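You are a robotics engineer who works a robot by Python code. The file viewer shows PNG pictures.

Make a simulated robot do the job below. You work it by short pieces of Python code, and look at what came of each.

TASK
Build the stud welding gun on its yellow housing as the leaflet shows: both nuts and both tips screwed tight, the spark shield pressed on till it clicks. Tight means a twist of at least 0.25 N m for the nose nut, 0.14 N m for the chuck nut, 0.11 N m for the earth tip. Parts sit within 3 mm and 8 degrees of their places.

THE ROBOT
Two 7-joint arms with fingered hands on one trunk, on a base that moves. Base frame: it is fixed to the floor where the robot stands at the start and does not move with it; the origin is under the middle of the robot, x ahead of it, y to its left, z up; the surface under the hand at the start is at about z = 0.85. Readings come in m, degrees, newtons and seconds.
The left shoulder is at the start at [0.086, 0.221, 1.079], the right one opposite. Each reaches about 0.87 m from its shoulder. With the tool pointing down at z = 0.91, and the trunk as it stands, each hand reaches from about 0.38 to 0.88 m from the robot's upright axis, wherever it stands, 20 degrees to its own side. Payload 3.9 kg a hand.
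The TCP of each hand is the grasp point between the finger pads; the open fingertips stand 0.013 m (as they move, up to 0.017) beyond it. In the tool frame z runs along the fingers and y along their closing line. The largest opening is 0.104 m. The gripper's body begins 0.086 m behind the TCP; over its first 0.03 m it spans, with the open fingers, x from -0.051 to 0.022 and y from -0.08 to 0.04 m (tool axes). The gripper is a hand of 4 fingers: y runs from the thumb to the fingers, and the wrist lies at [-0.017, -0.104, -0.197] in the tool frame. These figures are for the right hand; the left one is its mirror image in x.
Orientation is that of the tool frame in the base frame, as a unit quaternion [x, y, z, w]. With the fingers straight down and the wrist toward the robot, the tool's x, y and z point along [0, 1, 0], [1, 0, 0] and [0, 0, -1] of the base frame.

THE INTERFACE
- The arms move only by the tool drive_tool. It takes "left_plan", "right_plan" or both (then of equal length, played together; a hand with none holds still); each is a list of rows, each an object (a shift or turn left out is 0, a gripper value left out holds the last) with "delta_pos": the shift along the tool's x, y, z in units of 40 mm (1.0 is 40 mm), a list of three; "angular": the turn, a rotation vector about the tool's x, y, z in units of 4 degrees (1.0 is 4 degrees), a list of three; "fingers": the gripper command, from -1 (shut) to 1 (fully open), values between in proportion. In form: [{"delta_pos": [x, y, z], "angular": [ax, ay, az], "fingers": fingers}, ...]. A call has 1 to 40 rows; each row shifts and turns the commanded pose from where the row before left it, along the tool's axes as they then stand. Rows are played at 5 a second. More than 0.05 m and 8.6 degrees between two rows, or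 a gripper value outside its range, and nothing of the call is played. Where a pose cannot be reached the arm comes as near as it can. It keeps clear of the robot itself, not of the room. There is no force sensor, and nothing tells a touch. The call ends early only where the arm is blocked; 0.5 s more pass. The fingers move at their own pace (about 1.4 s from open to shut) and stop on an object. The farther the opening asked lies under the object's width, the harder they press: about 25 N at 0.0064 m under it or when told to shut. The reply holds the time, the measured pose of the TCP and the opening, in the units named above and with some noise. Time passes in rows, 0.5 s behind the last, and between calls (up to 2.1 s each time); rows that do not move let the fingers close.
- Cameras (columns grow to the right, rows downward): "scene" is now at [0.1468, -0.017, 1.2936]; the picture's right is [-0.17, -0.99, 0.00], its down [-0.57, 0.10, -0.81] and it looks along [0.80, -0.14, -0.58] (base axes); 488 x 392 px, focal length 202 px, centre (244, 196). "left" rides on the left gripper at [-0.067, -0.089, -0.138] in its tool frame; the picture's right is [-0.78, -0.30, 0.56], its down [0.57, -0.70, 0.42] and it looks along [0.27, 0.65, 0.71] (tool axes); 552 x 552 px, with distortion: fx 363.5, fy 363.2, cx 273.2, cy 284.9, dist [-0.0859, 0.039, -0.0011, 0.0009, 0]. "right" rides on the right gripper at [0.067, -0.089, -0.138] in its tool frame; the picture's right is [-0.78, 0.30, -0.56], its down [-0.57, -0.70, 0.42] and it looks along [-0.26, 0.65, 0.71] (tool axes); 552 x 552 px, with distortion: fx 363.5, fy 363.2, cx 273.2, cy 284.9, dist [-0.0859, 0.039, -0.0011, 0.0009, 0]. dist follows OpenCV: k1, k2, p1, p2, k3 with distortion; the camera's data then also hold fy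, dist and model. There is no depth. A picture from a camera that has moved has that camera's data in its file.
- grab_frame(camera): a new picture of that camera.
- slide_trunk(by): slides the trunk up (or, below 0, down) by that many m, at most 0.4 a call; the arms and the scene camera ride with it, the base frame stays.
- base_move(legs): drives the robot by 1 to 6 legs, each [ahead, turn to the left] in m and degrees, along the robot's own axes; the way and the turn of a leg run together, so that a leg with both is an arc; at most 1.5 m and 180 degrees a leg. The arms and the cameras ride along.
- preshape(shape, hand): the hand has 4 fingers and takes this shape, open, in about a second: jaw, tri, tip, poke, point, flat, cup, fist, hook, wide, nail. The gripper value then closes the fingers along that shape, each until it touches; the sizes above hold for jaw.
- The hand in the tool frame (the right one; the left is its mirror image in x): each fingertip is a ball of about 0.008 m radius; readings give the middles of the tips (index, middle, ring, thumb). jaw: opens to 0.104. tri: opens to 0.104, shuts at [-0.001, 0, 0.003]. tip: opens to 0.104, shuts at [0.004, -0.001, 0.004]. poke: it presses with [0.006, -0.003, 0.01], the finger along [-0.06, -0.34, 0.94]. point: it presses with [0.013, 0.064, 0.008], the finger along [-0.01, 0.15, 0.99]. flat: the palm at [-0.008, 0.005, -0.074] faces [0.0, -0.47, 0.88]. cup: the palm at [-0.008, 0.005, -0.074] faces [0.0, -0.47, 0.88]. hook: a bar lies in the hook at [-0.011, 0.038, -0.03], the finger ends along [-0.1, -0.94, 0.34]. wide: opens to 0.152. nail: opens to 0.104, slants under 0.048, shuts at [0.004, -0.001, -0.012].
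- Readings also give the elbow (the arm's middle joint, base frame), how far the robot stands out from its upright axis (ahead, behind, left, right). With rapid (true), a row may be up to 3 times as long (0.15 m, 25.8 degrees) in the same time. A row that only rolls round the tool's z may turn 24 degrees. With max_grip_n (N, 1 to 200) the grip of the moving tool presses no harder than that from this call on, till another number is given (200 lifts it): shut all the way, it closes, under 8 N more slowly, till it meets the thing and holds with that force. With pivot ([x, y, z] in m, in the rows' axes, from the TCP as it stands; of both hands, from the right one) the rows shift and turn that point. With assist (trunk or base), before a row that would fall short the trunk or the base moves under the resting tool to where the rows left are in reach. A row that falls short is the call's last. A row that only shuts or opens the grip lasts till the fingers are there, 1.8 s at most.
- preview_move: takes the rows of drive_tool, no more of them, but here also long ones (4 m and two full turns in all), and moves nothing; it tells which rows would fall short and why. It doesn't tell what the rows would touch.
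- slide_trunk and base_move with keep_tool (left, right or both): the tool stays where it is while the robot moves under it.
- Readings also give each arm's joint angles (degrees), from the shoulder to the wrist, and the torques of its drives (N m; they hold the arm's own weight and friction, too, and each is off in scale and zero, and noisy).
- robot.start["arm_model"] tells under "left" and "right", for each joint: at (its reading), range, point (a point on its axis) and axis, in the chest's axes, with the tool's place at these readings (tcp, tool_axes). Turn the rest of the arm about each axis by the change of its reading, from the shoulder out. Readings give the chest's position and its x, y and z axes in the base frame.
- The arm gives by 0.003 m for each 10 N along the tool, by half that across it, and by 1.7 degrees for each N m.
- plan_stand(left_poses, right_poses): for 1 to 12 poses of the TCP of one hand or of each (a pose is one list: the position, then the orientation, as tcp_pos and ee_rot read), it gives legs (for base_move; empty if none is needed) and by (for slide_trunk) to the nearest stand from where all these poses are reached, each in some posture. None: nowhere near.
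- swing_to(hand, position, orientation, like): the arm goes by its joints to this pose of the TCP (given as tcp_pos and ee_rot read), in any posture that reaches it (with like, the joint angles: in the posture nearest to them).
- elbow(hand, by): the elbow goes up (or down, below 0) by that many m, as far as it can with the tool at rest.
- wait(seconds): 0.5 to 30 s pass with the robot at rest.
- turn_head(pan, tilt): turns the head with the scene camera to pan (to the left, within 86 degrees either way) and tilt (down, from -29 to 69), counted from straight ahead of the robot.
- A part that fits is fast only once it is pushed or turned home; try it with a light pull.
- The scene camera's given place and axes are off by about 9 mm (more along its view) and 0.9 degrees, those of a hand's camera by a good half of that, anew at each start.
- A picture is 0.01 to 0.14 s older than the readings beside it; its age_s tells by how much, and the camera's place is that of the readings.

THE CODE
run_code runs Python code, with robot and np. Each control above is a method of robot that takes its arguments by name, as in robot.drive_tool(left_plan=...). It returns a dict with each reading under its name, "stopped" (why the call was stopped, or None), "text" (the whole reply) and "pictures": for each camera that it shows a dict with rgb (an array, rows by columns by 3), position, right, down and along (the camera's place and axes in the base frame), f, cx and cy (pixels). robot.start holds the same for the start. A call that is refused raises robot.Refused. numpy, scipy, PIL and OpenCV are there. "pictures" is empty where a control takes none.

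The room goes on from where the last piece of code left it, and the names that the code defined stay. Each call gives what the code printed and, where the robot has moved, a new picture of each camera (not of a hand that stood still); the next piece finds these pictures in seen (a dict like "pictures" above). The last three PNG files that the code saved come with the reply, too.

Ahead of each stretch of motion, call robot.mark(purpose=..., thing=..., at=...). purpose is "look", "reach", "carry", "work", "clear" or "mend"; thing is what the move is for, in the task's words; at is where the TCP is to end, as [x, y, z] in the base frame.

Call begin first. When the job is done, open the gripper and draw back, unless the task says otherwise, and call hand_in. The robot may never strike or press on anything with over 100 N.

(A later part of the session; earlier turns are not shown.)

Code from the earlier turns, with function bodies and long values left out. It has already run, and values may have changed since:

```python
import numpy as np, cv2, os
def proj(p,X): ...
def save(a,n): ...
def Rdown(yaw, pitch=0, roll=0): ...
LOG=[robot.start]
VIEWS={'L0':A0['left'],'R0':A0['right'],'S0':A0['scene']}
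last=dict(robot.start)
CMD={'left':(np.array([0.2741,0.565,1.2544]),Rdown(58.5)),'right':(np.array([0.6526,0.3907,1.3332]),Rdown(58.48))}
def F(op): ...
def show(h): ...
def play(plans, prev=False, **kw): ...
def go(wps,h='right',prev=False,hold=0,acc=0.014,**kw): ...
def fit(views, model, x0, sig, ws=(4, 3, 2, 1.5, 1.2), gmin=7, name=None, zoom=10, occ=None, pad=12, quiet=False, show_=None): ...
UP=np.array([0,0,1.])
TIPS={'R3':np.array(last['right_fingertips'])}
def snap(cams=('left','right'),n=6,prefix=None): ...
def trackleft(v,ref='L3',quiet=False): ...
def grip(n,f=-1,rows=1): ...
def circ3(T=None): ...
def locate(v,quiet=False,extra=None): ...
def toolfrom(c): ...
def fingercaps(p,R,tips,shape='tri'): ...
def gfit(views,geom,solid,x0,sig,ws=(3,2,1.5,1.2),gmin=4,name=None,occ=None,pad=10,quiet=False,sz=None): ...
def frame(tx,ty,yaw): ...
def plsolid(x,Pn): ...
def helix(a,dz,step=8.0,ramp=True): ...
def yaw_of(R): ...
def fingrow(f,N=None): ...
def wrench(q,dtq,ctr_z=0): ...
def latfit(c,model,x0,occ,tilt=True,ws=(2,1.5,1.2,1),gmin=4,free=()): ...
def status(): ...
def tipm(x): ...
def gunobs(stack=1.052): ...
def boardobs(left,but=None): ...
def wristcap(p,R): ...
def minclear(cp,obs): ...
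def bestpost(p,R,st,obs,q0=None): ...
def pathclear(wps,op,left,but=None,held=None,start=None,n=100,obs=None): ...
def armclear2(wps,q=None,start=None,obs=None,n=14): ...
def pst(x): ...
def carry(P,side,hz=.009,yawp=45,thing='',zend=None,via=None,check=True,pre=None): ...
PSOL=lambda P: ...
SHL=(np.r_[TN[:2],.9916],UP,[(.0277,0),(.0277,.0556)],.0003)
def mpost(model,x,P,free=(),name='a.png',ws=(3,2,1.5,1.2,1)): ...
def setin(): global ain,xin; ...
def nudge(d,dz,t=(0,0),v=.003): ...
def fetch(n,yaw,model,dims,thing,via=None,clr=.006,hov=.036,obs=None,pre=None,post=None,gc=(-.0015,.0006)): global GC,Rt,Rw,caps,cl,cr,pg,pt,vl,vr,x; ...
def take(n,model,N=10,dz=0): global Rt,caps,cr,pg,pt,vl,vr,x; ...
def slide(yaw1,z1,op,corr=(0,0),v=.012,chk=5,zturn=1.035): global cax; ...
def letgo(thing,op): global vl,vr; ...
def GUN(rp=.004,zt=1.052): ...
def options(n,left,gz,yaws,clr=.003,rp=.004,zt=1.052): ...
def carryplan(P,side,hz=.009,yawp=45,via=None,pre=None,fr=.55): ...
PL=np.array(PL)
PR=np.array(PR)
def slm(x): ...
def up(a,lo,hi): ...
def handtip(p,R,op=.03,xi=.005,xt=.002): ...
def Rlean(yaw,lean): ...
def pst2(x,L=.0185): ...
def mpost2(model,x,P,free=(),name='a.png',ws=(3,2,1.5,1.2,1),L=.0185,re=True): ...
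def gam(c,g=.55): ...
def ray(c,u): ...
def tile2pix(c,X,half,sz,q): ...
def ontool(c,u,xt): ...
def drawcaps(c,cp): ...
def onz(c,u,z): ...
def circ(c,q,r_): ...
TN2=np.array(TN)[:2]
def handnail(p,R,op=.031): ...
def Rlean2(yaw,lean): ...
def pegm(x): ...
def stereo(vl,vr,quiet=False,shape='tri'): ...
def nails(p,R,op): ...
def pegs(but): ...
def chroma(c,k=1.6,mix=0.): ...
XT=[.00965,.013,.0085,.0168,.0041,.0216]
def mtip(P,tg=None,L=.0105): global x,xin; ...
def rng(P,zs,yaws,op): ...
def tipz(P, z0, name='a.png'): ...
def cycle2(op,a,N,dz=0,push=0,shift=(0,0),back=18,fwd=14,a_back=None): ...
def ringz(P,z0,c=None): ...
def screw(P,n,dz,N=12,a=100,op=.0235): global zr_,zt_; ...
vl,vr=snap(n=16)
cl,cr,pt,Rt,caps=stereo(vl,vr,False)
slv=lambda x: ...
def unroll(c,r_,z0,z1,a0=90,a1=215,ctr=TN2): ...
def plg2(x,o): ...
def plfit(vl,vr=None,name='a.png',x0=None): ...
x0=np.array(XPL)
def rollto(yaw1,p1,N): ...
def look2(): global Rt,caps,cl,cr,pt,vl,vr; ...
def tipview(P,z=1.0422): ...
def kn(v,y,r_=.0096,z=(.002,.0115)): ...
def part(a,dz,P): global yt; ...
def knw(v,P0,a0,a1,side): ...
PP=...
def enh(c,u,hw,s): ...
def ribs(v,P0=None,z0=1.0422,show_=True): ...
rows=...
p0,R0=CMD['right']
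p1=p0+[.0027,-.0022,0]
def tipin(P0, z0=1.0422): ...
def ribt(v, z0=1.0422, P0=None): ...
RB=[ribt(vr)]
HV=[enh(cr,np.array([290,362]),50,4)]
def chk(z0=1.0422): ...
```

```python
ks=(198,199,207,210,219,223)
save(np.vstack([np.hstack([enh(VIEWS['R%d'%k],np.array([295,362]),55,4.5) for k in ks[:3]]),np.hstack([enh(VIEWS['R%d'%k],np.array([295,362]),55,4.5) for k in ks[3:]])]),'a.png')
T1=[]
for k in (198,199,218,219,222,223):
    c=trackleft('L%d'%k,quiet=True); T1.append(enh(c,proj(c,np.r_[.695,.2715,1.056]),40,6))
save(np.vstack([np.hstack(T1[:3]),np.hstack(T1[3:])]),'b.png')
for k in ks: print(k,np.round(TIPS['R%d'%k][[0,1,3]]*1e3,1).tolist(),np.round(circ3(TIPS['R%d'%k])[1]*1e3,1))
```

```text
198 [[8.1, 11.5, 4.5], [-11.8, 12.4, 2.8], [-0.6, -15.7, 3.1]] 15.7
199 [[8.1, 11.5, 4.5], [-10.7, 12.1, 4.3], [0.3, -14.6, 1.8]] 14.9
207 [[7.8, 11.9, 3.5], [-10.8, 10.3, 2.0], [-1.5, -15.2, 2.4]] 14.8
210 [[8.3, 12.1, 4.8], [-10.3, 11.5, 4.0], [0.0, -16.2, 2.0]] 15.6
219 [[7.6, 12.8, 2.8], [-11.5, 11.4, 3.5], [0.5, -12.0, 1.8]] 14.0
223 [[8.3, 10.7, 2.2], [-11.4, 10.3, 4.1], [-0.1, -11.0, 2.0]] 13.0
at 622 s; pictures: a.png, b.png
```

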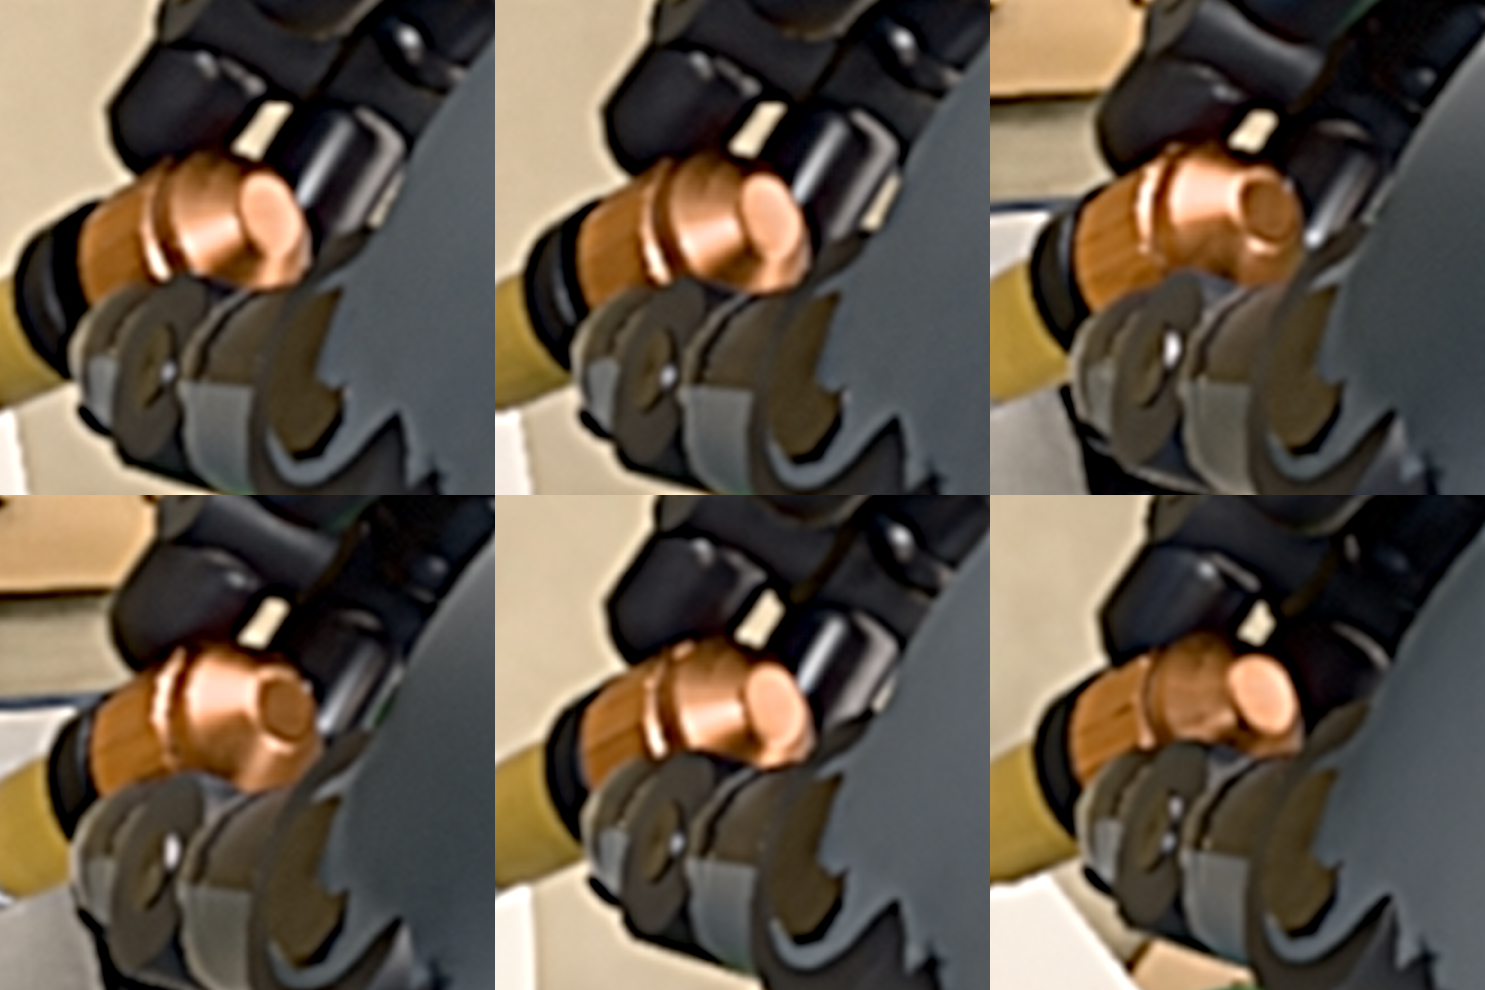

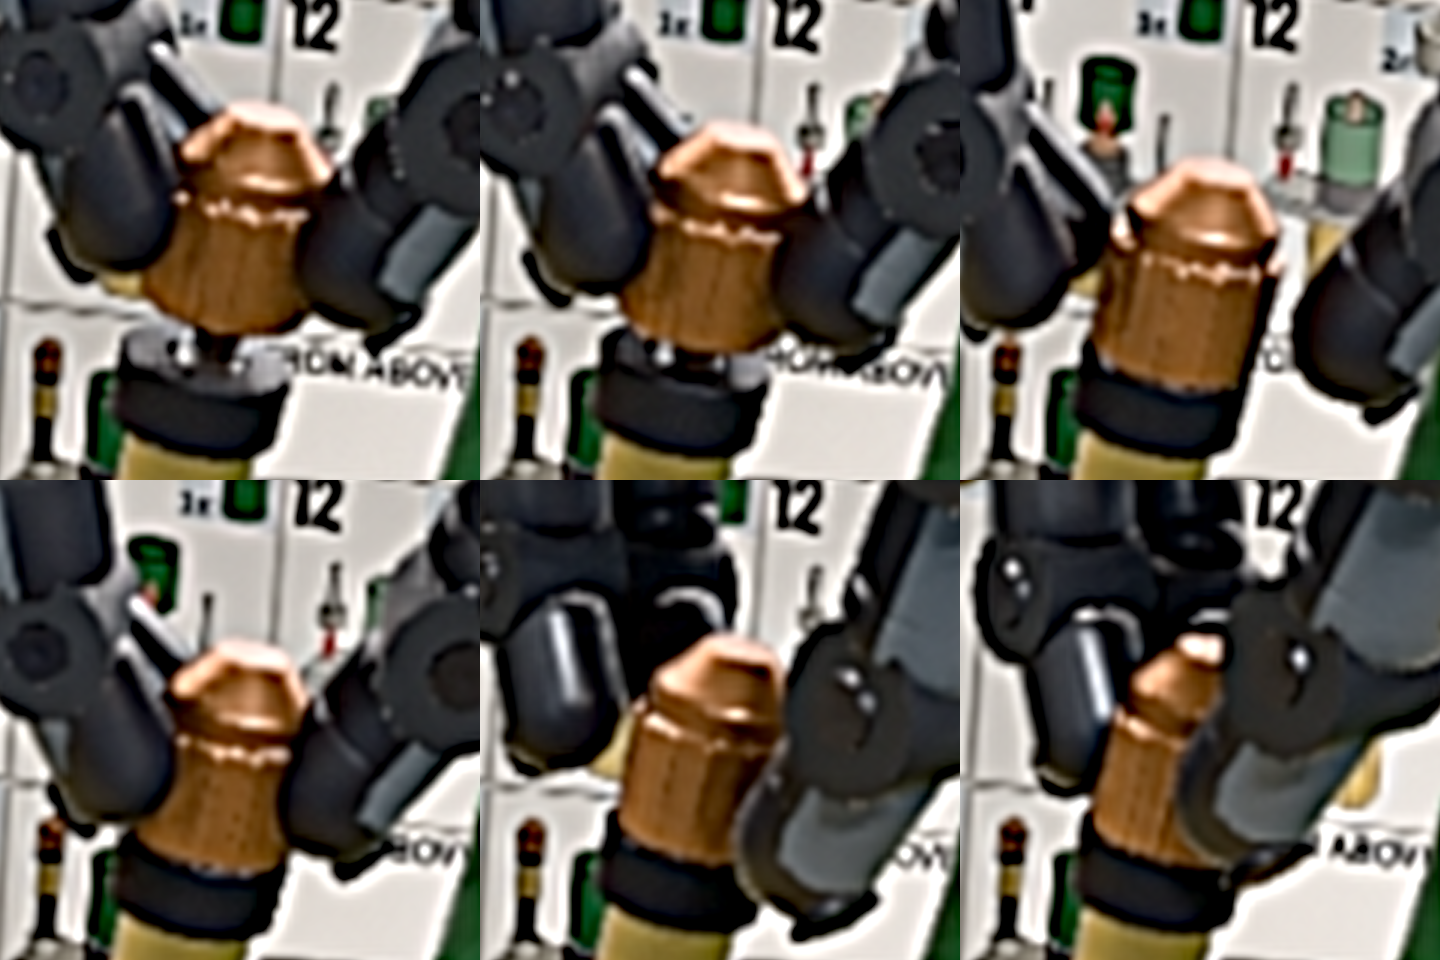

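```python
p0,R0=CMD['right']; xin=np.array([-.0006,.0002,.0117]); cax=p0+R0@xin
ps=helix(-13,0,step=5); r=play({'right':(ps,[None]*len(ps))}); chk()
```

```text
right t 623.1 tcp [0.6916 0.2721 1.0553] off mm [-7.3  0.8  2.3] rot [0.09 0.4  0.73] open 0.0105 q [75.9, 82.2, -80.3, 106.0, -119.3, 85.7, -74.8] trunk 1.2969
   tips [[7.7, 13.9, 3.6], [-11.5, 8.5, 3.2], [-30.8, -5.2, -63.4], [1.9, -8.4, 0.7]] tq [14.85, 7.61, 8.82, -4.26, -1.86, 0.02, 0.25]
tool-cmd [-3.26 -1.31  0.49] [-0.15 -0.31  0.19]
  t 623.1 tips x [  7.7 -11.5   1.9] y [13.9  8.5 -8.4] yaw lag 0.19 tq [-4.26, -1.86, 0.02, 0.25] dz 0.5
at 625 s; pictures: scene, right, b.png, a.png
```

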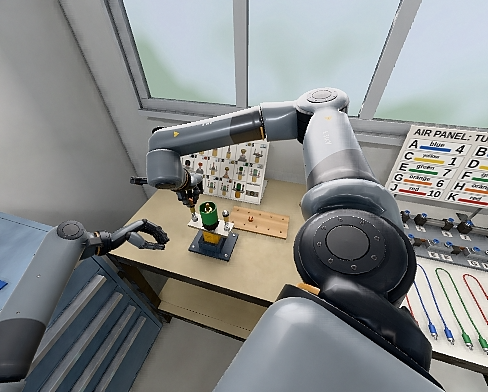

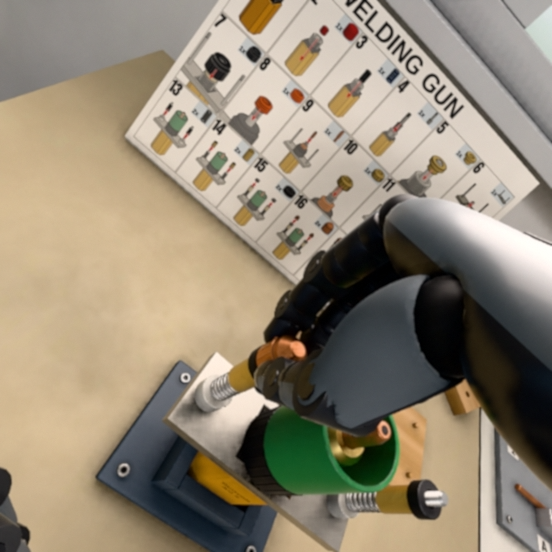

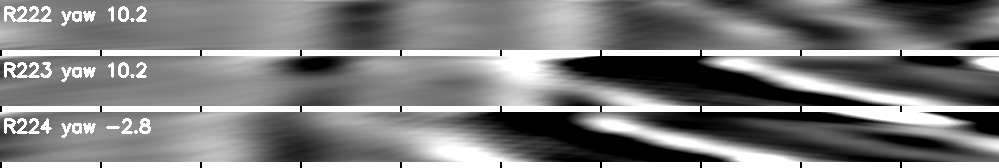

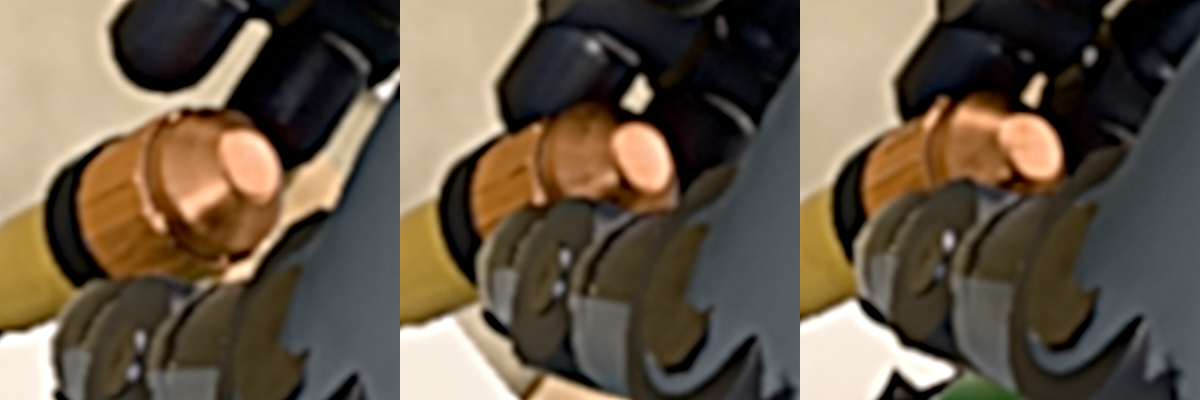

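```python
for l in LOG[-12:]: print(l['time'],l['right_opening'],np.round(np.array(l['right_fingertips'])[[0,1,3]]*1e3,1).tolist(),l['right_joint torques'])
print(LOG[-1]['text'] if 'text' in LOG[-1] else LOG[-1].keys())
print(wrench(last['right_joint angles'],np.array(last['right_joint torques'])-np.array([13.9,6.0,8.6,-1.3,0.07,0.15,0.08])))
look2(); q=tipin(np.array([.6975,.2703]))
c=cl; save(np.hstack([enh(cl,proj(cl,np.r_[.695,.2715,1.056]),45,8),enh(cr,np.array([295,362]),60,6)]),'b.png')
y=plfit(vl,vr,name='c.png',x0=x0)
```

```text
585.6 0.001 [[8.3, 12.9, 5.0], [-10.7, -8.6, -4.9], [4.8, -5.0, 0.7]] [13.09, 6.28, 6.09, -1.17, 0.31, 1.08, -0.05]
591.7 0.0052 [[6.8, 0.5, 0.0], [-11.2, 10.5, 4.0], [1.2, -3.1, -0.3]] [10.6, 3.64, 4.55, 0.74, 2.22, 1.57, -0.29]
597.5 0.0002 [[7.8, 10.9, 5.2], [-11.2, -6.8, -3.2], [-0.1, -5.1, 0.2]] [10.47, 6.49, 3.51, -1.26, 0.76, 1.49, -0.05]
600.0 0.0251 [[9.8, 19.7, 4.1], [-10.9, 21.2, 3.7], [-0.2, -21.6, 3.5]] [15.91, 5.86, 8.17, -0.93, 0.25, 0.38, 0.05]
603.4 0.0085 [[7.5, 10.5, 3.7], [-11.1, 9.0, 2.3], [1.2, -9.4, 0.9]] [12.23, 6.55, 9.07, -2.97, -0.07, -1.01, 0.07]
609.9 0.0245 [[9.7, 20.2, 4.6], [-11.1, 18.9, 3.8], [-0.5, -20.8, 3.3]] [11.71, 6.48, 8.96, -1.58, 0.48, -0.46, 0.09]
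612.1 0.0113 [[7.6, 12.8, 2.8], [-11.5, 11.4, 3.5], [0.5, -12.0, 1.8]] [10.85, 4.93, 8.29, -1.45, 0.59, -0.63, 0.16]
614.0 0.0098 [[7.7, 11.5, 2.6], [-10.7, 11.8, 4.6], [1.4, -8.8, 1.0]] [12.13, 6.84, 7.52, -3.67, -1.48, -0.48, 0.4]
619.1 0.0253 [[9.2, 20.6, 4.1], [-11.1, 20.4, 3.6], [0.8, -21.8, 2.9]] [13.44, 5.82, 8.75, -1.15, 0.04, 0.03, 0.04]
620.4 0.0248 [[9.2, 20.6, 4.1], [-11.1, 20.4, 3.6], [0.0, -21.0, 2.9]] [13.55, 6.11, 8.67, -1.37, 0.07, 0.03, 0.08]
621.7 0.0122 [[8.3, 10.7, 2.2], [-11.4, 10.3, 4.1], [-0.1, -11.0, 2.0]] [12.5, 5.75, 8.35, -2.16, -0.38, -0.07, 0.14]
623.1 0.0105 [[7.7, 13.9, 3.6], [-11.5, 8.5, 3.2], [1.9, -8.4, 0.7]] [14.85, 7.61, 8.82, -4.26, -1.86, 0.02, 0.25]
time: 623.1
left_tcp_pos: [0.5673, 0.3306, 0.9935]
left_ee_rot: [0.658, 0.638, -0.261, 0.304]
left_opening: 0.0038
left_shape: jaw
left_fingertips: [[-0.0087, 0.0111, 0.0039], [0.0099, 0.01, 0.0044], [0.0296, 0.011, 0.001], [-0.0005, -0.0099, 0.0023]]
left_joint angles: [51.5, 7.1, -40.4, 64.6, 90.3, -64.3, -5.5]
left_joint torques: [17.2, 0.03, 4.53, 7.47, 0.27, 0.48, -0.16]
left_elbow: [0.1276, 0.3585, 1.1339]
right_tcp_pos: [0.6916, 0.2721, 1.0553]
right_ee_rot: [0.721, 0.693, -0.002, -0.003]
right_opening: 0.0105
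right_shape: tri
right_fingertips: [[0.0077, 0.0139, 0.0036], [-0.0115, 0.0085, 0.0032], [-0.0308, -0.0052, -0.0634], [0.0019, -0.0084, 0.0007]]
right_joint angles: [75.9, 82.2, -80.3, 106.0, -119.3, 85.7, -74.8]
right_joint torques: [14.85, 7.61, 8.82, -4.26, -1.86, 0.02, 0.25]
right_elbow: [0.6534, -0.0611, 1.3545]
right joints allow a turn about the tool's z of: [270.0, -70.0]
trunk travel left (down, up): [-0.75, 0.19]
robot x, y, heading: [0.1323, -0.0197, 58.4]
stands out: [0.65, 0.235, 0.29, 0.54]
chest position: [0.1305, -0.0188, 1.2969]
chest axes: [[0.5228, 0.8524, 0.001], [-0.8524, 0.5228, -0.0011], [-0.0015, -0.0003, 1.0]]
head pan, tilt: [-52.0, 42.1]
axis.z [-0.3   0.93 -0.18 -0.97  0.22  0.58  0.8 ] wrench [ 2.68  7.12  0.25 -0.03  0.   -0.02] sd [0.83 0.78 1.26 0.1  0.1  0.09]
[ 2.68458352e+00  7.11872310e+00  2.51073919e-01 -2.88197368e-02  2.78802122e-04 -2.12195626e-02]
tool-cmd [-3.26 -1.31  0.49] [-0.15 -0.31  0.19]
tip R [696.93 271.91] both [696.89 272.09] zL 1042.05 in tool R [ 1.97  1.15 11.32] both [ 2.14  1.1  11.34]
L225 centre [682.99 210.84 963.23] tilt/yaw [  0.18  -0.13 -12.72] posts [ 696.97  271.28 1052.5 ] [ 669.59  149.99 1052.3 ]
at 625 s; pictures: a.png, b.png, c.png
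```

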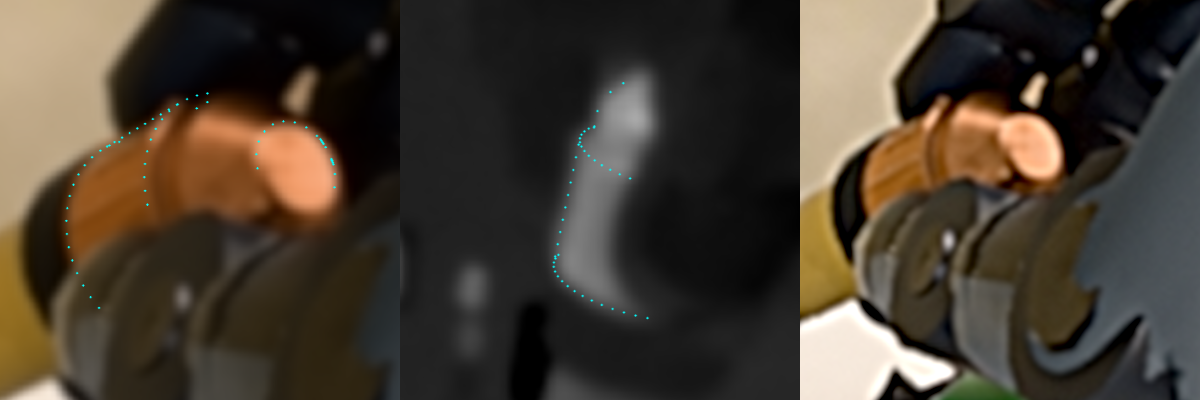

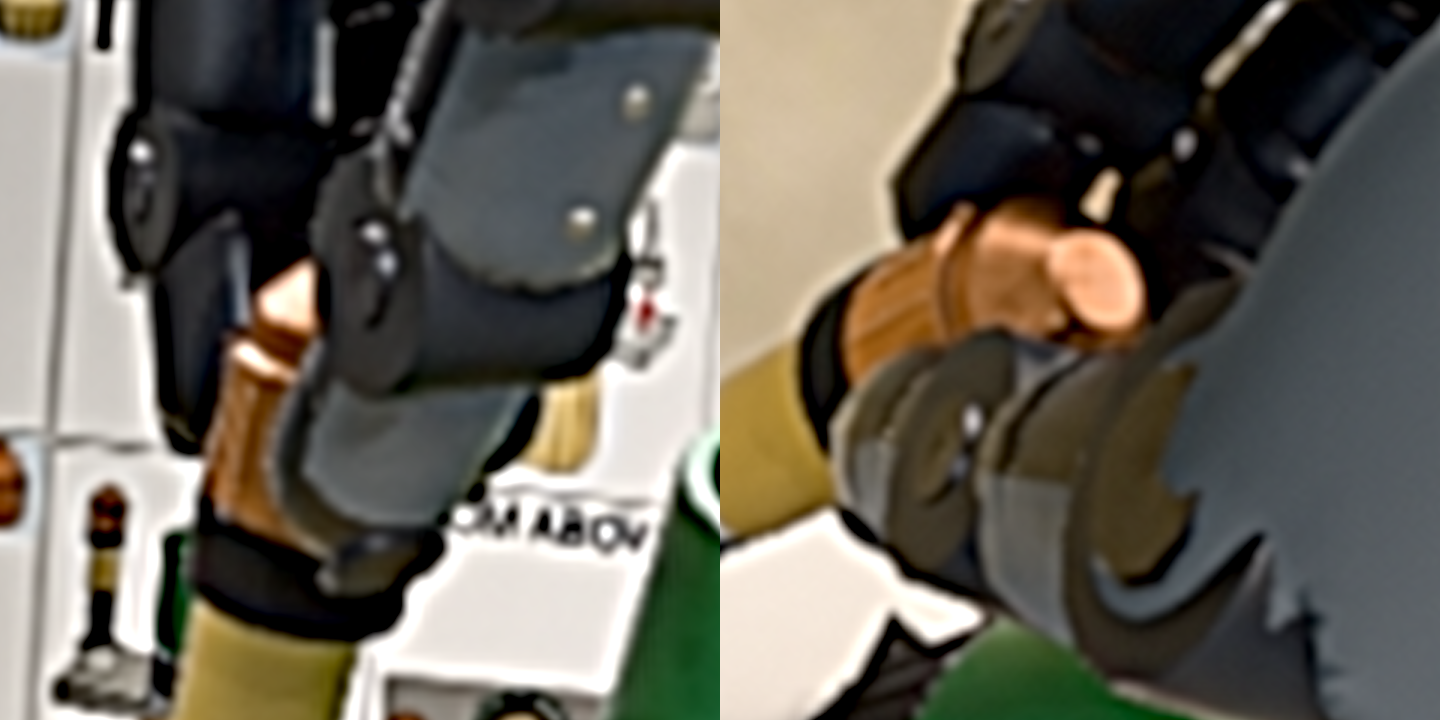

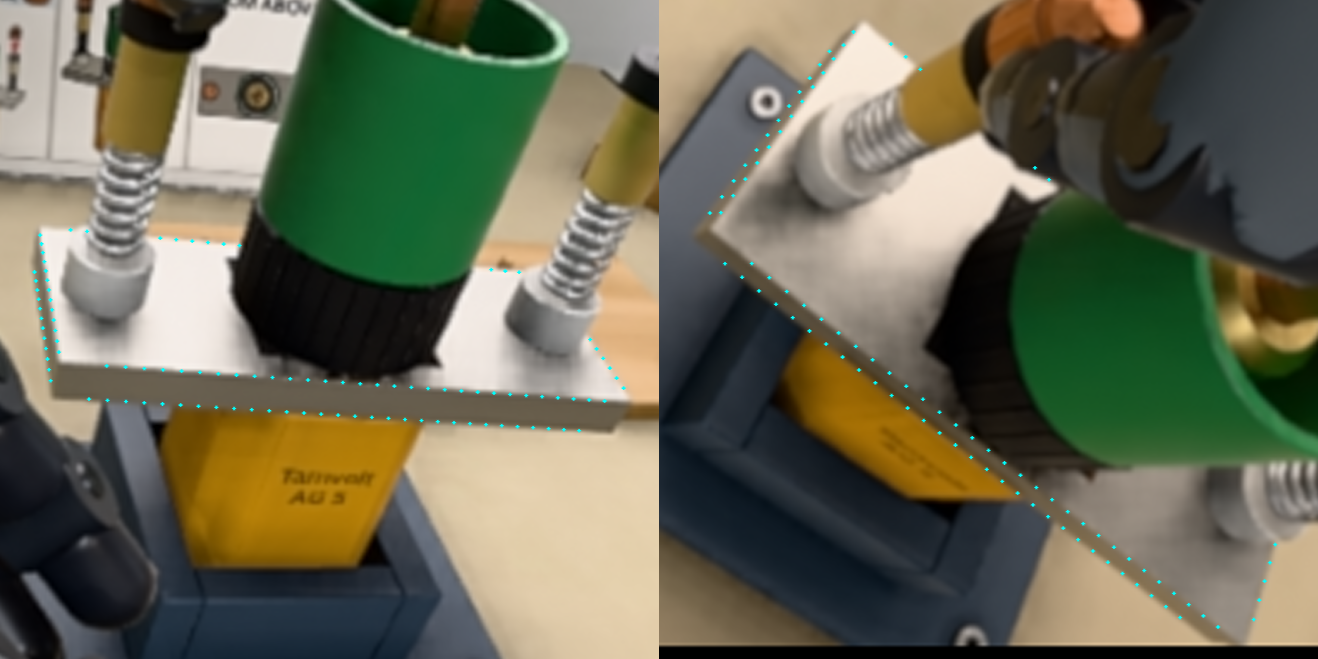

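```python
fingrow(F(.0245)); show('right')
vl,vr=snap(n=20); cl,cr,pt,Rt,caps=stereo(vl,vr,True); status(); q=tipin(np.array([.6968,.2707])); y=plfit(vl,vr,name='c.png',x0=x0)
RB.append(ribt(vr,P0=q)); RB.append(ribt('R222',P0=np.array([.6966,.2708]))); RB.append(ribt('R221',P0=np.array([.6966,.2708])))
save(np.dstack([np.vstack([r_[:,:999] for r_ in RB[-3:]])]*3),'b.png')
T1=[];T2=[]
for k in (221,222,int(vr[1:])):
    c=locate('R%d'%k,quiet=True); T2.append(enh(c,proj(c,np.r_[.6966,.2708,1.051]),31.25,8))
save(np.hstack(T2),'a.png')
```

```text
right t 626.3 tcp [0.6961 0.2721 1.0548] off mm [-2.8  0.8  1.8] rot [-0.   -0.16  0.32] open 0.0235 q [76.1, 81.9, -80.4, 105.7, -119.8, 86.2, -74.5] trunk 1.2968
   tips [[8.8, 19.9, 4.3], [-11.1, 19.8, 3.7], [-30.1, -7.4, -53.9], [-0.4, -20.9, 3.1]] tq [13.7, 6.32, 8.64, -1.33, 0.05, 0.11, 0.08]
tool-cmd [-2.26  0.26  0.73] [-0.09 -0.25  0.24]
  t 626.3 tips x [  8.8 -11.1  -0.4] y [ 19.9  19.8 -20.9] yaw lag 0.24 tq [-1.33, 0.05, 0.11, 0.08] dz 0.7
tip R [697.27 271.21] both [697.36 270.87] zL 1042.05 in tool R [-0.35  0.62 11.52] both [-0.68  0.72 11.58]
L226 centre [682.96 210.3  963.01] tilt/yaw [  0.08  -0.21 -12.73] posts [ 696.79  270.62 1052.38] [ 669.39  149.34 1051.98]
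at 626 s; pictures: scene, right, c.png, b.png, a.png
```

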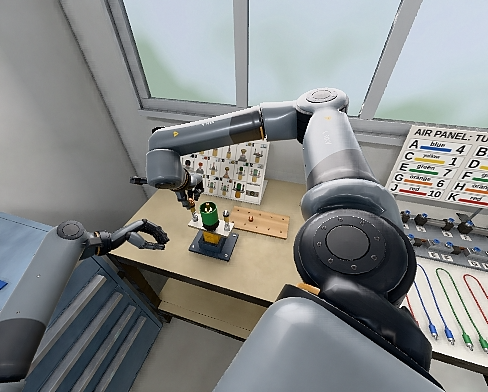

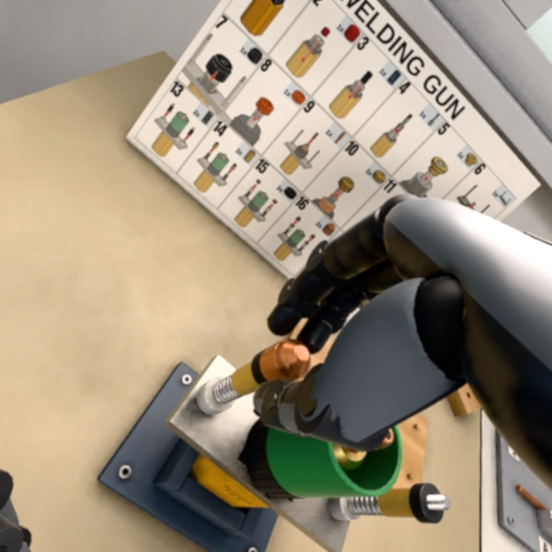

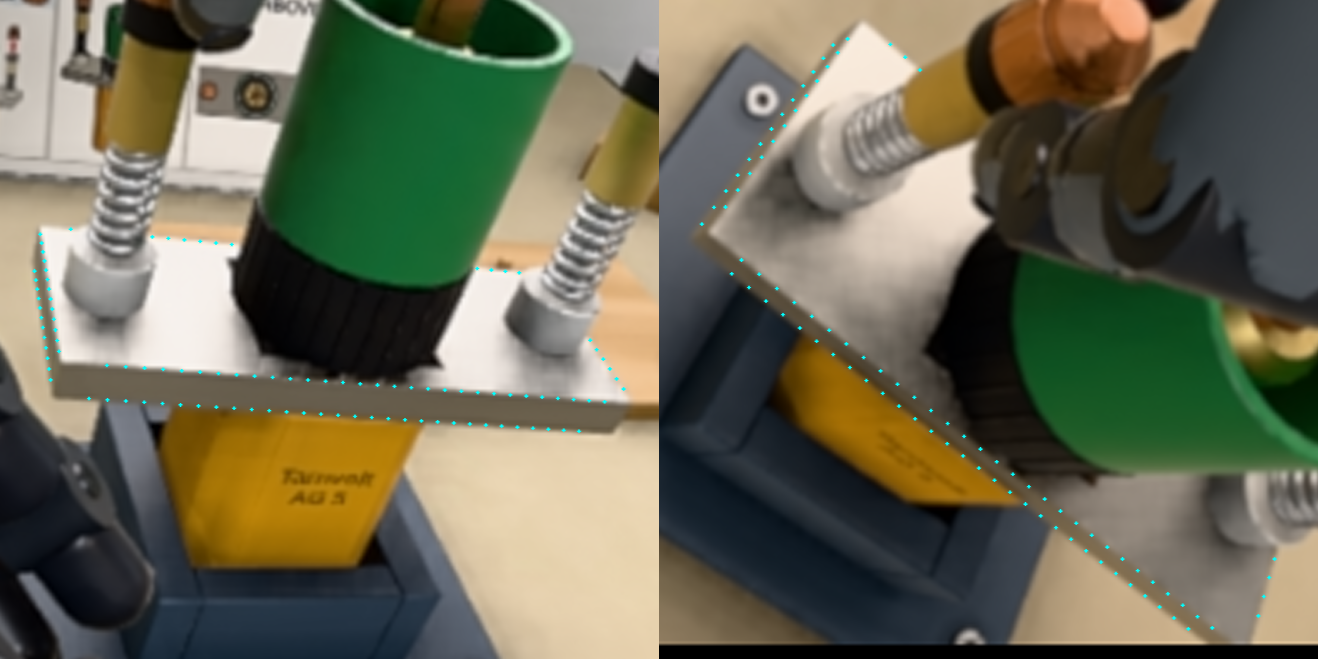

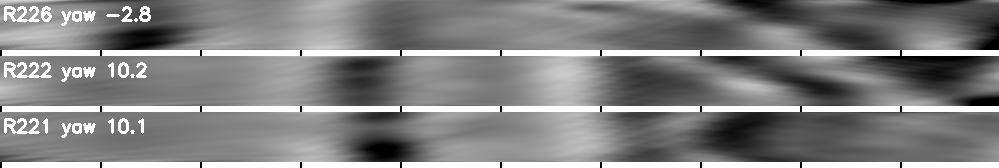

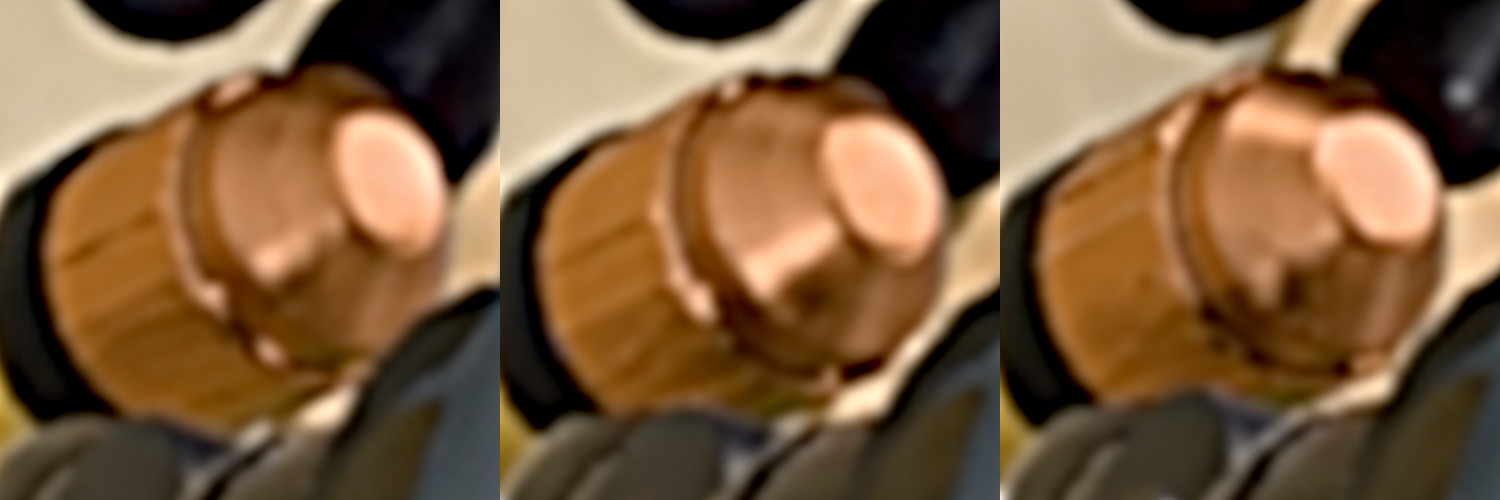

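```python
def stackz(v,P):
    c=trackleft(v,quiet=True); out=[]
    cc=locate('R'+v[1:],quiet=True); p,R=toolfrom(cc); cp=fingercaps(p,R,TIPS['R'+v[1:]],'tri')
    for r_,z,h,ch in ((.0111,.9628,.008,0),(.0079,1.008,.010,1),(.0102,1.0336,.004,0),(.00965,1.0422,.006,1)):
        m=lambda x:(x[:3],UP,[(x[5],0),(x[5],h,0)],[])
        a,l,im=latfit(chroma(c) if ch==1 and r_>.009 else c,m,np.r_[P,z,0,0,r_],([SHL],cp),ws=(2,1.5,1.2,1),tilt=False); out.append(a[2])
    return np.array(out)
for k in (190,194,199,205,207,208,209,210,211,214,215,218,219,221,222,226):
    v='L%d'%k; y=gfit([trackleft(v,quiet=True)],plg2,plsolid,x0,[.001,.001,.0007,.004,.004,.05]+[0]*8,ws=(3,2,1.5,1.2),occ=[([(np.r_[P[:2],.9628],UP,[(.0115,0),(.0115,.1)],.0005) for P in (PL,PR)]+[(np.r_[TN2,.9628],UP,[(.029,0),(.029,.0846)],.0005)],[])],quiet=True)
    P=(y[:3]+frame(*y[3:6])@[0,y[11],.06])[:2]
    try: z=stackz(v,P); print(v,'yaw %.1f'%np.degrees(y[5]),'plate %.2f'%(y[2]*1e3),'spacer/sleeve/ring/tip',np.round(z*1e3,2),'rel plate',np.round((z-y[2])*1e3,2))
    except Exception as e: print(v,e)
```

```text
L190 yaw -11.7 plate 963.01 spacer/sleeve/ring/tip [ 963.97 1007.32 1034.05 1041.14] rel plate [ 0.97 44.32 71.04 78.14]
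L194 yaw -11.7 plate 962.88 spacer/sleeve/ring/tip [ 963.97 1007.32 1033.43 1041.36] rel plate [ 1.09 44.44 70.55 78.48]
L199 yaw -11.7 plate 963.07 spacer/sleeve/ring/tip [ 964.1  1007.45 1033.63 1042.95] rel plate [ 1.03 44.38 70.56 79.88]
L205 yaw -10.9 plate 962.97 spacer/sleeve/ring/tip [ 964.39 1007.68 1034.08 1043.98] rel plate [ 1.42 44.71 71.11 81.01]
L207 yaw -11.0 plate 962.98 spacer/sleeve/ring/tip [ 964.38 1007.7  1034.03 1043.14] rel plate [ 1.4  44.72 71.04 80.16]
L208 yaw -11.8 plate 962.85 spacer/sleeve/ring/tip [ 964.09 1007.61 1033.52 1042.9 ] rel plate [ 1.24 44.76 70.67 80.05]
L209 yaw -12.0 plate 962.80 spacer/sleeve/ring/tip [ 964.13 1007.54 1033.45 1042.6 ] rel plate [ 1.33 44.74 70.64 79.8 ]
L210 yaw -10.9 plate 962.93 spacer/sleeve/ring/tip [ 964.55 1007.85 1033.59 1042.25] rel plate [ 1.62 44.92 70.66 79.32]
L211 yaw -13.0 plate 962.89 spacer/sleeve/ring/tip [ 962.48 1007.9  1033.63 1041.92] rel plate [-0.41 45.01 70.74 79.03]
L214 yaw -13.1 plate 963.19 spacer/sleeve/ring/tip [ 964.47 1007.96 1033.67 1042.31] rel plate [ 1.28 44.77 70.48 79.12]
L215 yaw -13.1 plate 963.19 spacer/sleeve/ring/tip [ 964.48 1007.97 1033.66 1042.39] rel plate [ 1.29 44.78 70.48 79.21]
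L218 yaw -10.7 plate 963.25 spacer/sleeve/ring/tip [ 964.36 1007.78 1033.9  1042.45] rel plate [ 1.11 44.53 70.65 79.2 ]
L219 yaw -10.6 plate 963.31 spacer/sleeve/ring/tip [ 962.07 1007.21 1033.71 1042.22] rel plate [-1.25 43.9  70.39 78.9 ]
L221 yaw -13.0 plate 962.97 spacer/sleeve/ring/tip [ 964.2  1007.68 1033.83 1042.  ] rel plate [ 1.23 44.71 70.86 79.03]
L222 yaw -12.9 plate 962.87 spacer/sleeve/ring/tip [ 963.97 1007.69 1033.64 1041.97] rel plate [ 1.09 44.82 70.77 79.1 ]
L226 yaw -12.8 plate 962.98 spacer/sleeve/ring/tip [ 964.18 1007.9  1033.81 1042.08] rel plate [ 1.2  44.92 70.83 79.1 ]
at 626 s; pictures: none, as the robot has not moved
```

```python
p0,R0=CMD['right']
# keep the tip at tool (-1.2, 0.2) mm at the new yaw; the arm sits about (-2.0, +0.1) mm off its command here
p1=np.r_[np.array([.6968,.2707])-(Rdown(49)@[-.0012,.0002,0])[:2]+[.002,-.0001],1.0538]; print(p1)
robot.mark(purpose='work',thing='earth tip',at=p1.tolist())
rollto(49,p1,12); chk(); q=tipin(np.array([.6968,.2707]))
save(np.hstack([enh(cl,proj(cl,np.r_[.695,.2715,1.056]),40,6.2)[:495,:495],enh(VIEWS[vr],np.array([295,362]),55,4.5),enh(VIEWS['R199'],np.array([295,362]),55,4.5)]),'a.png')
```

```text
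[0.69776314 0.27123633 1.0538    ]
right t 628.6 tcp [0.697  0.2723 1.0545] off mm [-0.8  1.1  0.7] rot [ 0.03 -0.25  0.14] open 0.0106 q [72.4, 97.9, -83.1, 110.8, -111.1, 45.7, -127.7] trunk 1.2983
   tips [[7.8, 12.3, 4.5], [-11.1, 11.9, 3.8], [-29.3, -7.1, -55.6], [-1.7, -15.4, 3.1]] tq [11.29, 5.89, 8.67, -1.7, 0.28, -0.48, 0.06]
tool-cmd [-1.52  0.27  0.36] [ 0.04 -0.33  0.05]
  t 628.6 tips x [  7.8 -11.1  -1.7] y [ 12.3  11.9 -15.4] yaw lag 0.05 tq [-1.7, 0.28, -0.48, 0.06] dz 0.4
tip R [696.32 271.61] both [695.9  271.44] zL 1042.30 in tool R [ 0.06  0.08 11.95] both [ 0.26 -0.32 11.96]
at 629 s; pictures: scene, right, b.png, a.png
```

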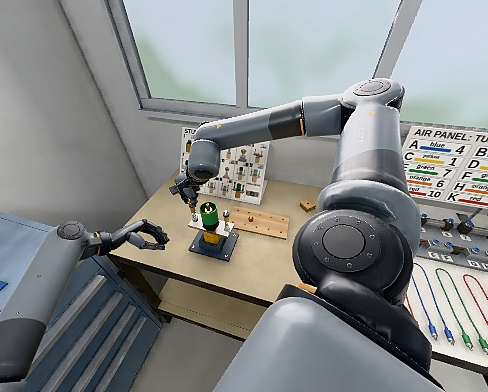

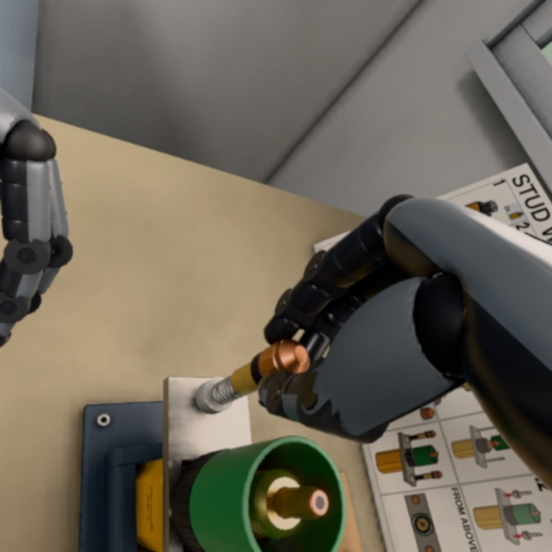

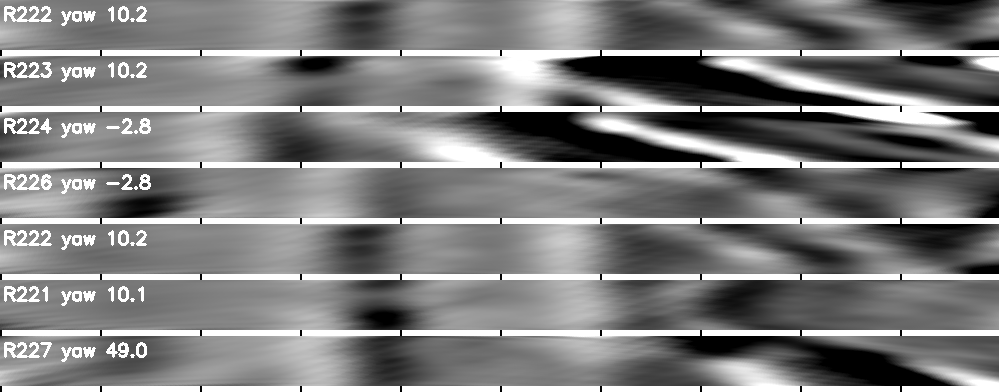

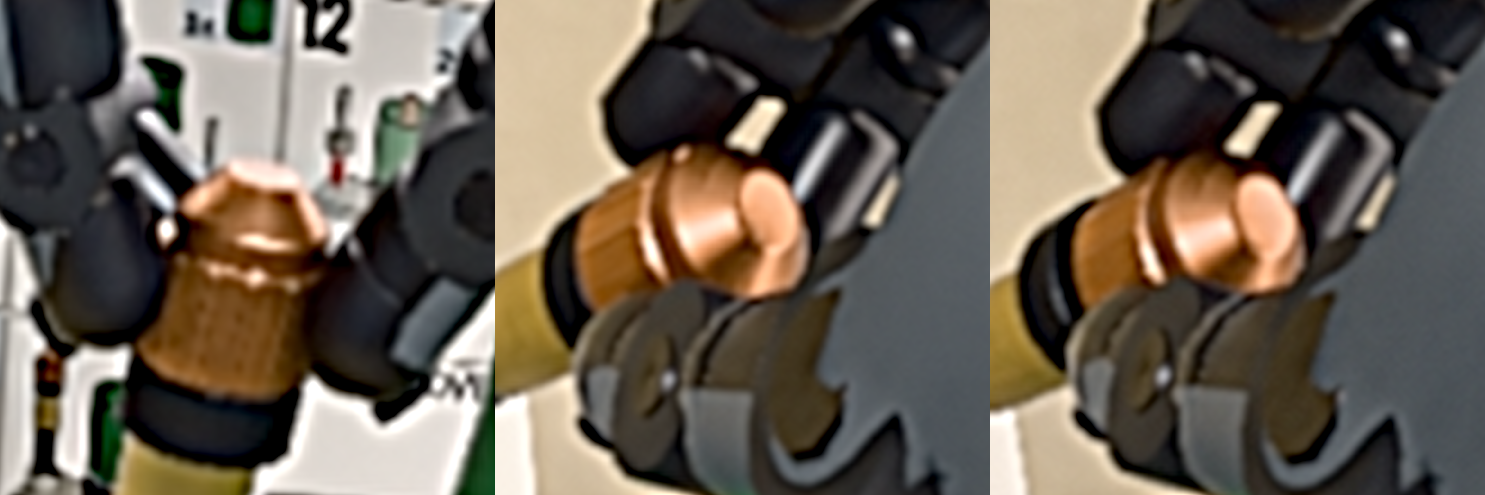

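```python
p0,R0=CMD['right']; xin=np.array([-.0008,.0001,.0119]); cax=p0+R0@xin
def tq(ref):
    return wrench(last['right_joint angles'],np.array(last['right_joint torques'])-np.array(ref))
ps=helix(-45,-.00015); r=play({'right':(ps,[None]*len(ps))}); chk()
tq([13.6,6.2,8.65,-1.35,0.06,0.07,0.08])
```

```text
right t 630.4 tcp [0.6967 0.2736 1.0549] off mm [-1.6  2.   1.2] rot [ 0.18 -0.48  0.13] open 0.0063 q [77.6, 84.5, -82.4, 108.0, -120.2, 81.3, -79.6] trunk 1.295
   tips [[6.5, 7.4, 2.9], [-11.5, 11.4, 4.0], [-30.3, -4.5, -64.4], [-2.2, -10.7, 2.0]] tq [13.34, 5.96, 8.29, -2.51, -0.23, 0.54, 0.11]
tool-cmd [-2.37  0.36  0.53] [-0.03 -0.52  0.1 ]
  t 630.4 tips x [  6.5 -11.5  -2.2] y [  7.4  11.4 -10.7] yaw lag 0.10 tq [-2.51, -0.23, 0.54, 0.11] dz 0.5
axis.z [-0.29  0.93 -0.19 -0.97  0.23  0.59  0.8 ] wrench [-0.87  1.69  0.38 -0.   -0.04  0.09] sd [0.83 0.81 1.29 0.1  0.1  0.08]
at 630 s; pictures: scene, right, b.png, a.png
```

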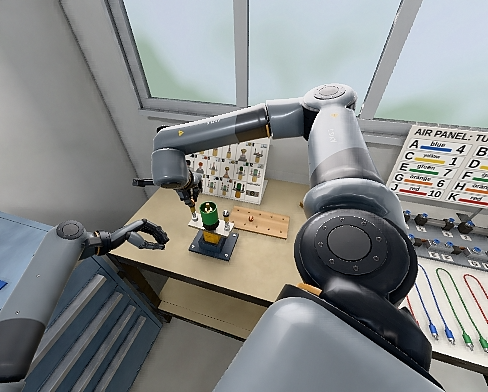

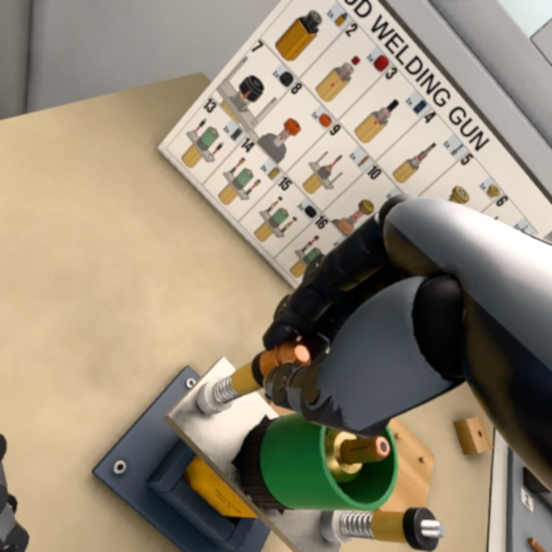

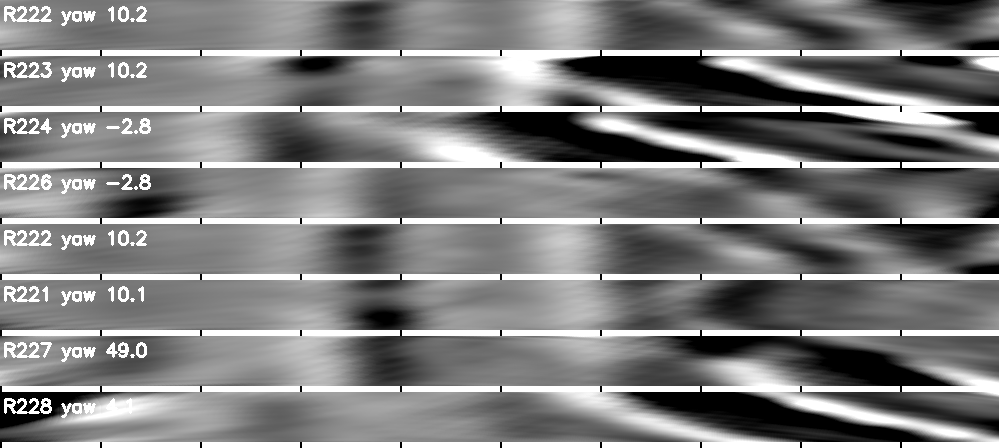

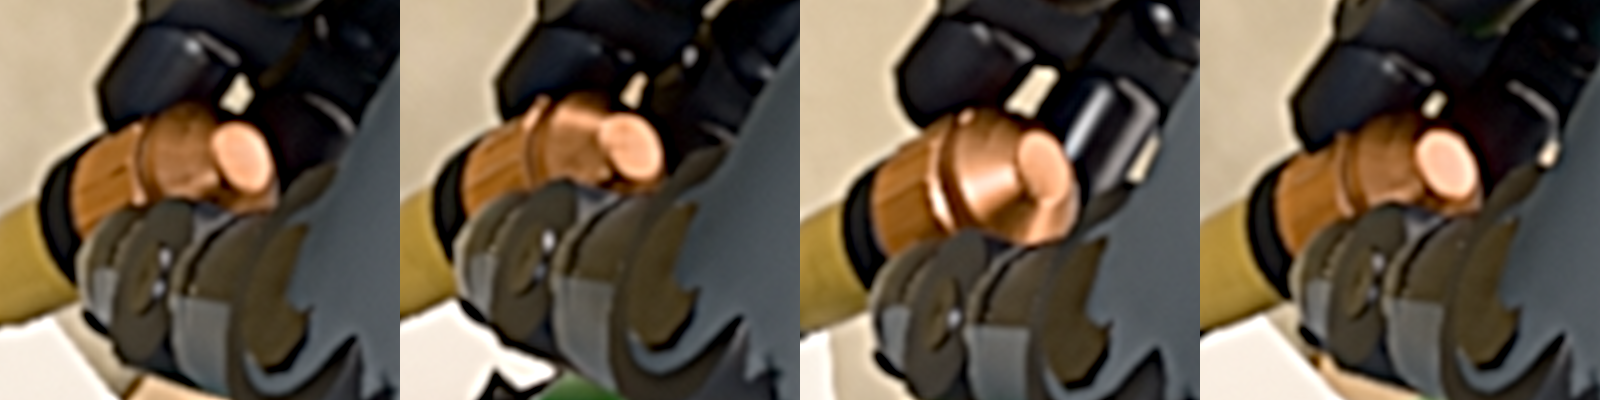

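```python
save(np.hstack([enh(cl,proj(cl,np.r_[.695,.2715,1.056]),40,6.2)[:495,:495],enh(VIEWS[vr],np.array([295,362]),55,4.5),enh(VIEWS['R227'],np.array([295,362]),55,4.5)]),'c.png')
fingrow(F(.0245)); show('right')
vl,vr=snap(n=20); cl,cr,pt,Rt,caps=stereo(vl,vr,True); status(); q=tipin(np.array([.6968,.2707])); y=plfit(vl,vr,name=None,x0=x0)
print(np.round((stackz(vl,q)-y[2])*1e3,2))
RB.append(ribt(vr,P0=q))
save(np.dstack([np.vstack([r_[:,:999] for r_ in RB[-6:]])]*3),'b.png')
T2=[]
for k in (222,226,int(vr[1:])):
    c=locate('R%d'%k,quiet=True); T2.append(enh(c,proj(c,np.r_[.6966,.2708,1.051]),31.25,8))
save(np.hstack(T2),'a.png')
```

```text
right t 631.9 tcp [0.6958 0.2718 1.0556] off mm [-2.5  0.2  2. ] rot [-0.08 -0.08  0.13] open 0.0264 q [77.5, 84.5, -82.4, 107.8, -120.1, 81.2, -79.7] trunk 1.295
   tips [[8.8, 20.0, 3.4], [-10.9, 20.2, 3.3], [-29.9, -6.1, -54.9], [-1.0, -20.2, 2.4]] tq [13.48, 5.05, 8.74, -1.45, 0.01, 0.08, 0.05]
tool-cmd [-1.46 -0.09  0.16] [-0.14 -0.35  0.04]
  t 631.9 tips x [  8.8 -10.9  -1. ] y [ 20.   20.2 -20.2] yaw lag 0.04 tq [-1.45, 0.01, 0.08, 0.05] dz 0.2
tip R [697.27 271.44] both [697.28 270.91] zL 1042.19 in tool R [-0.05  0.38 11.57] both [-0.58  0.35 11.62]
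L229 centre [682.81 210.33 963.  ] tilt/yaw [  0.07  -0.21 -13.03] posts [ 696.94  270.57 1052.38] [ 668.9   149.43 1051.98]
[ 1.03 44.71 70.86 79.05]
at 632 s; pictures: scene, right, c.png, b.png, a.png
```

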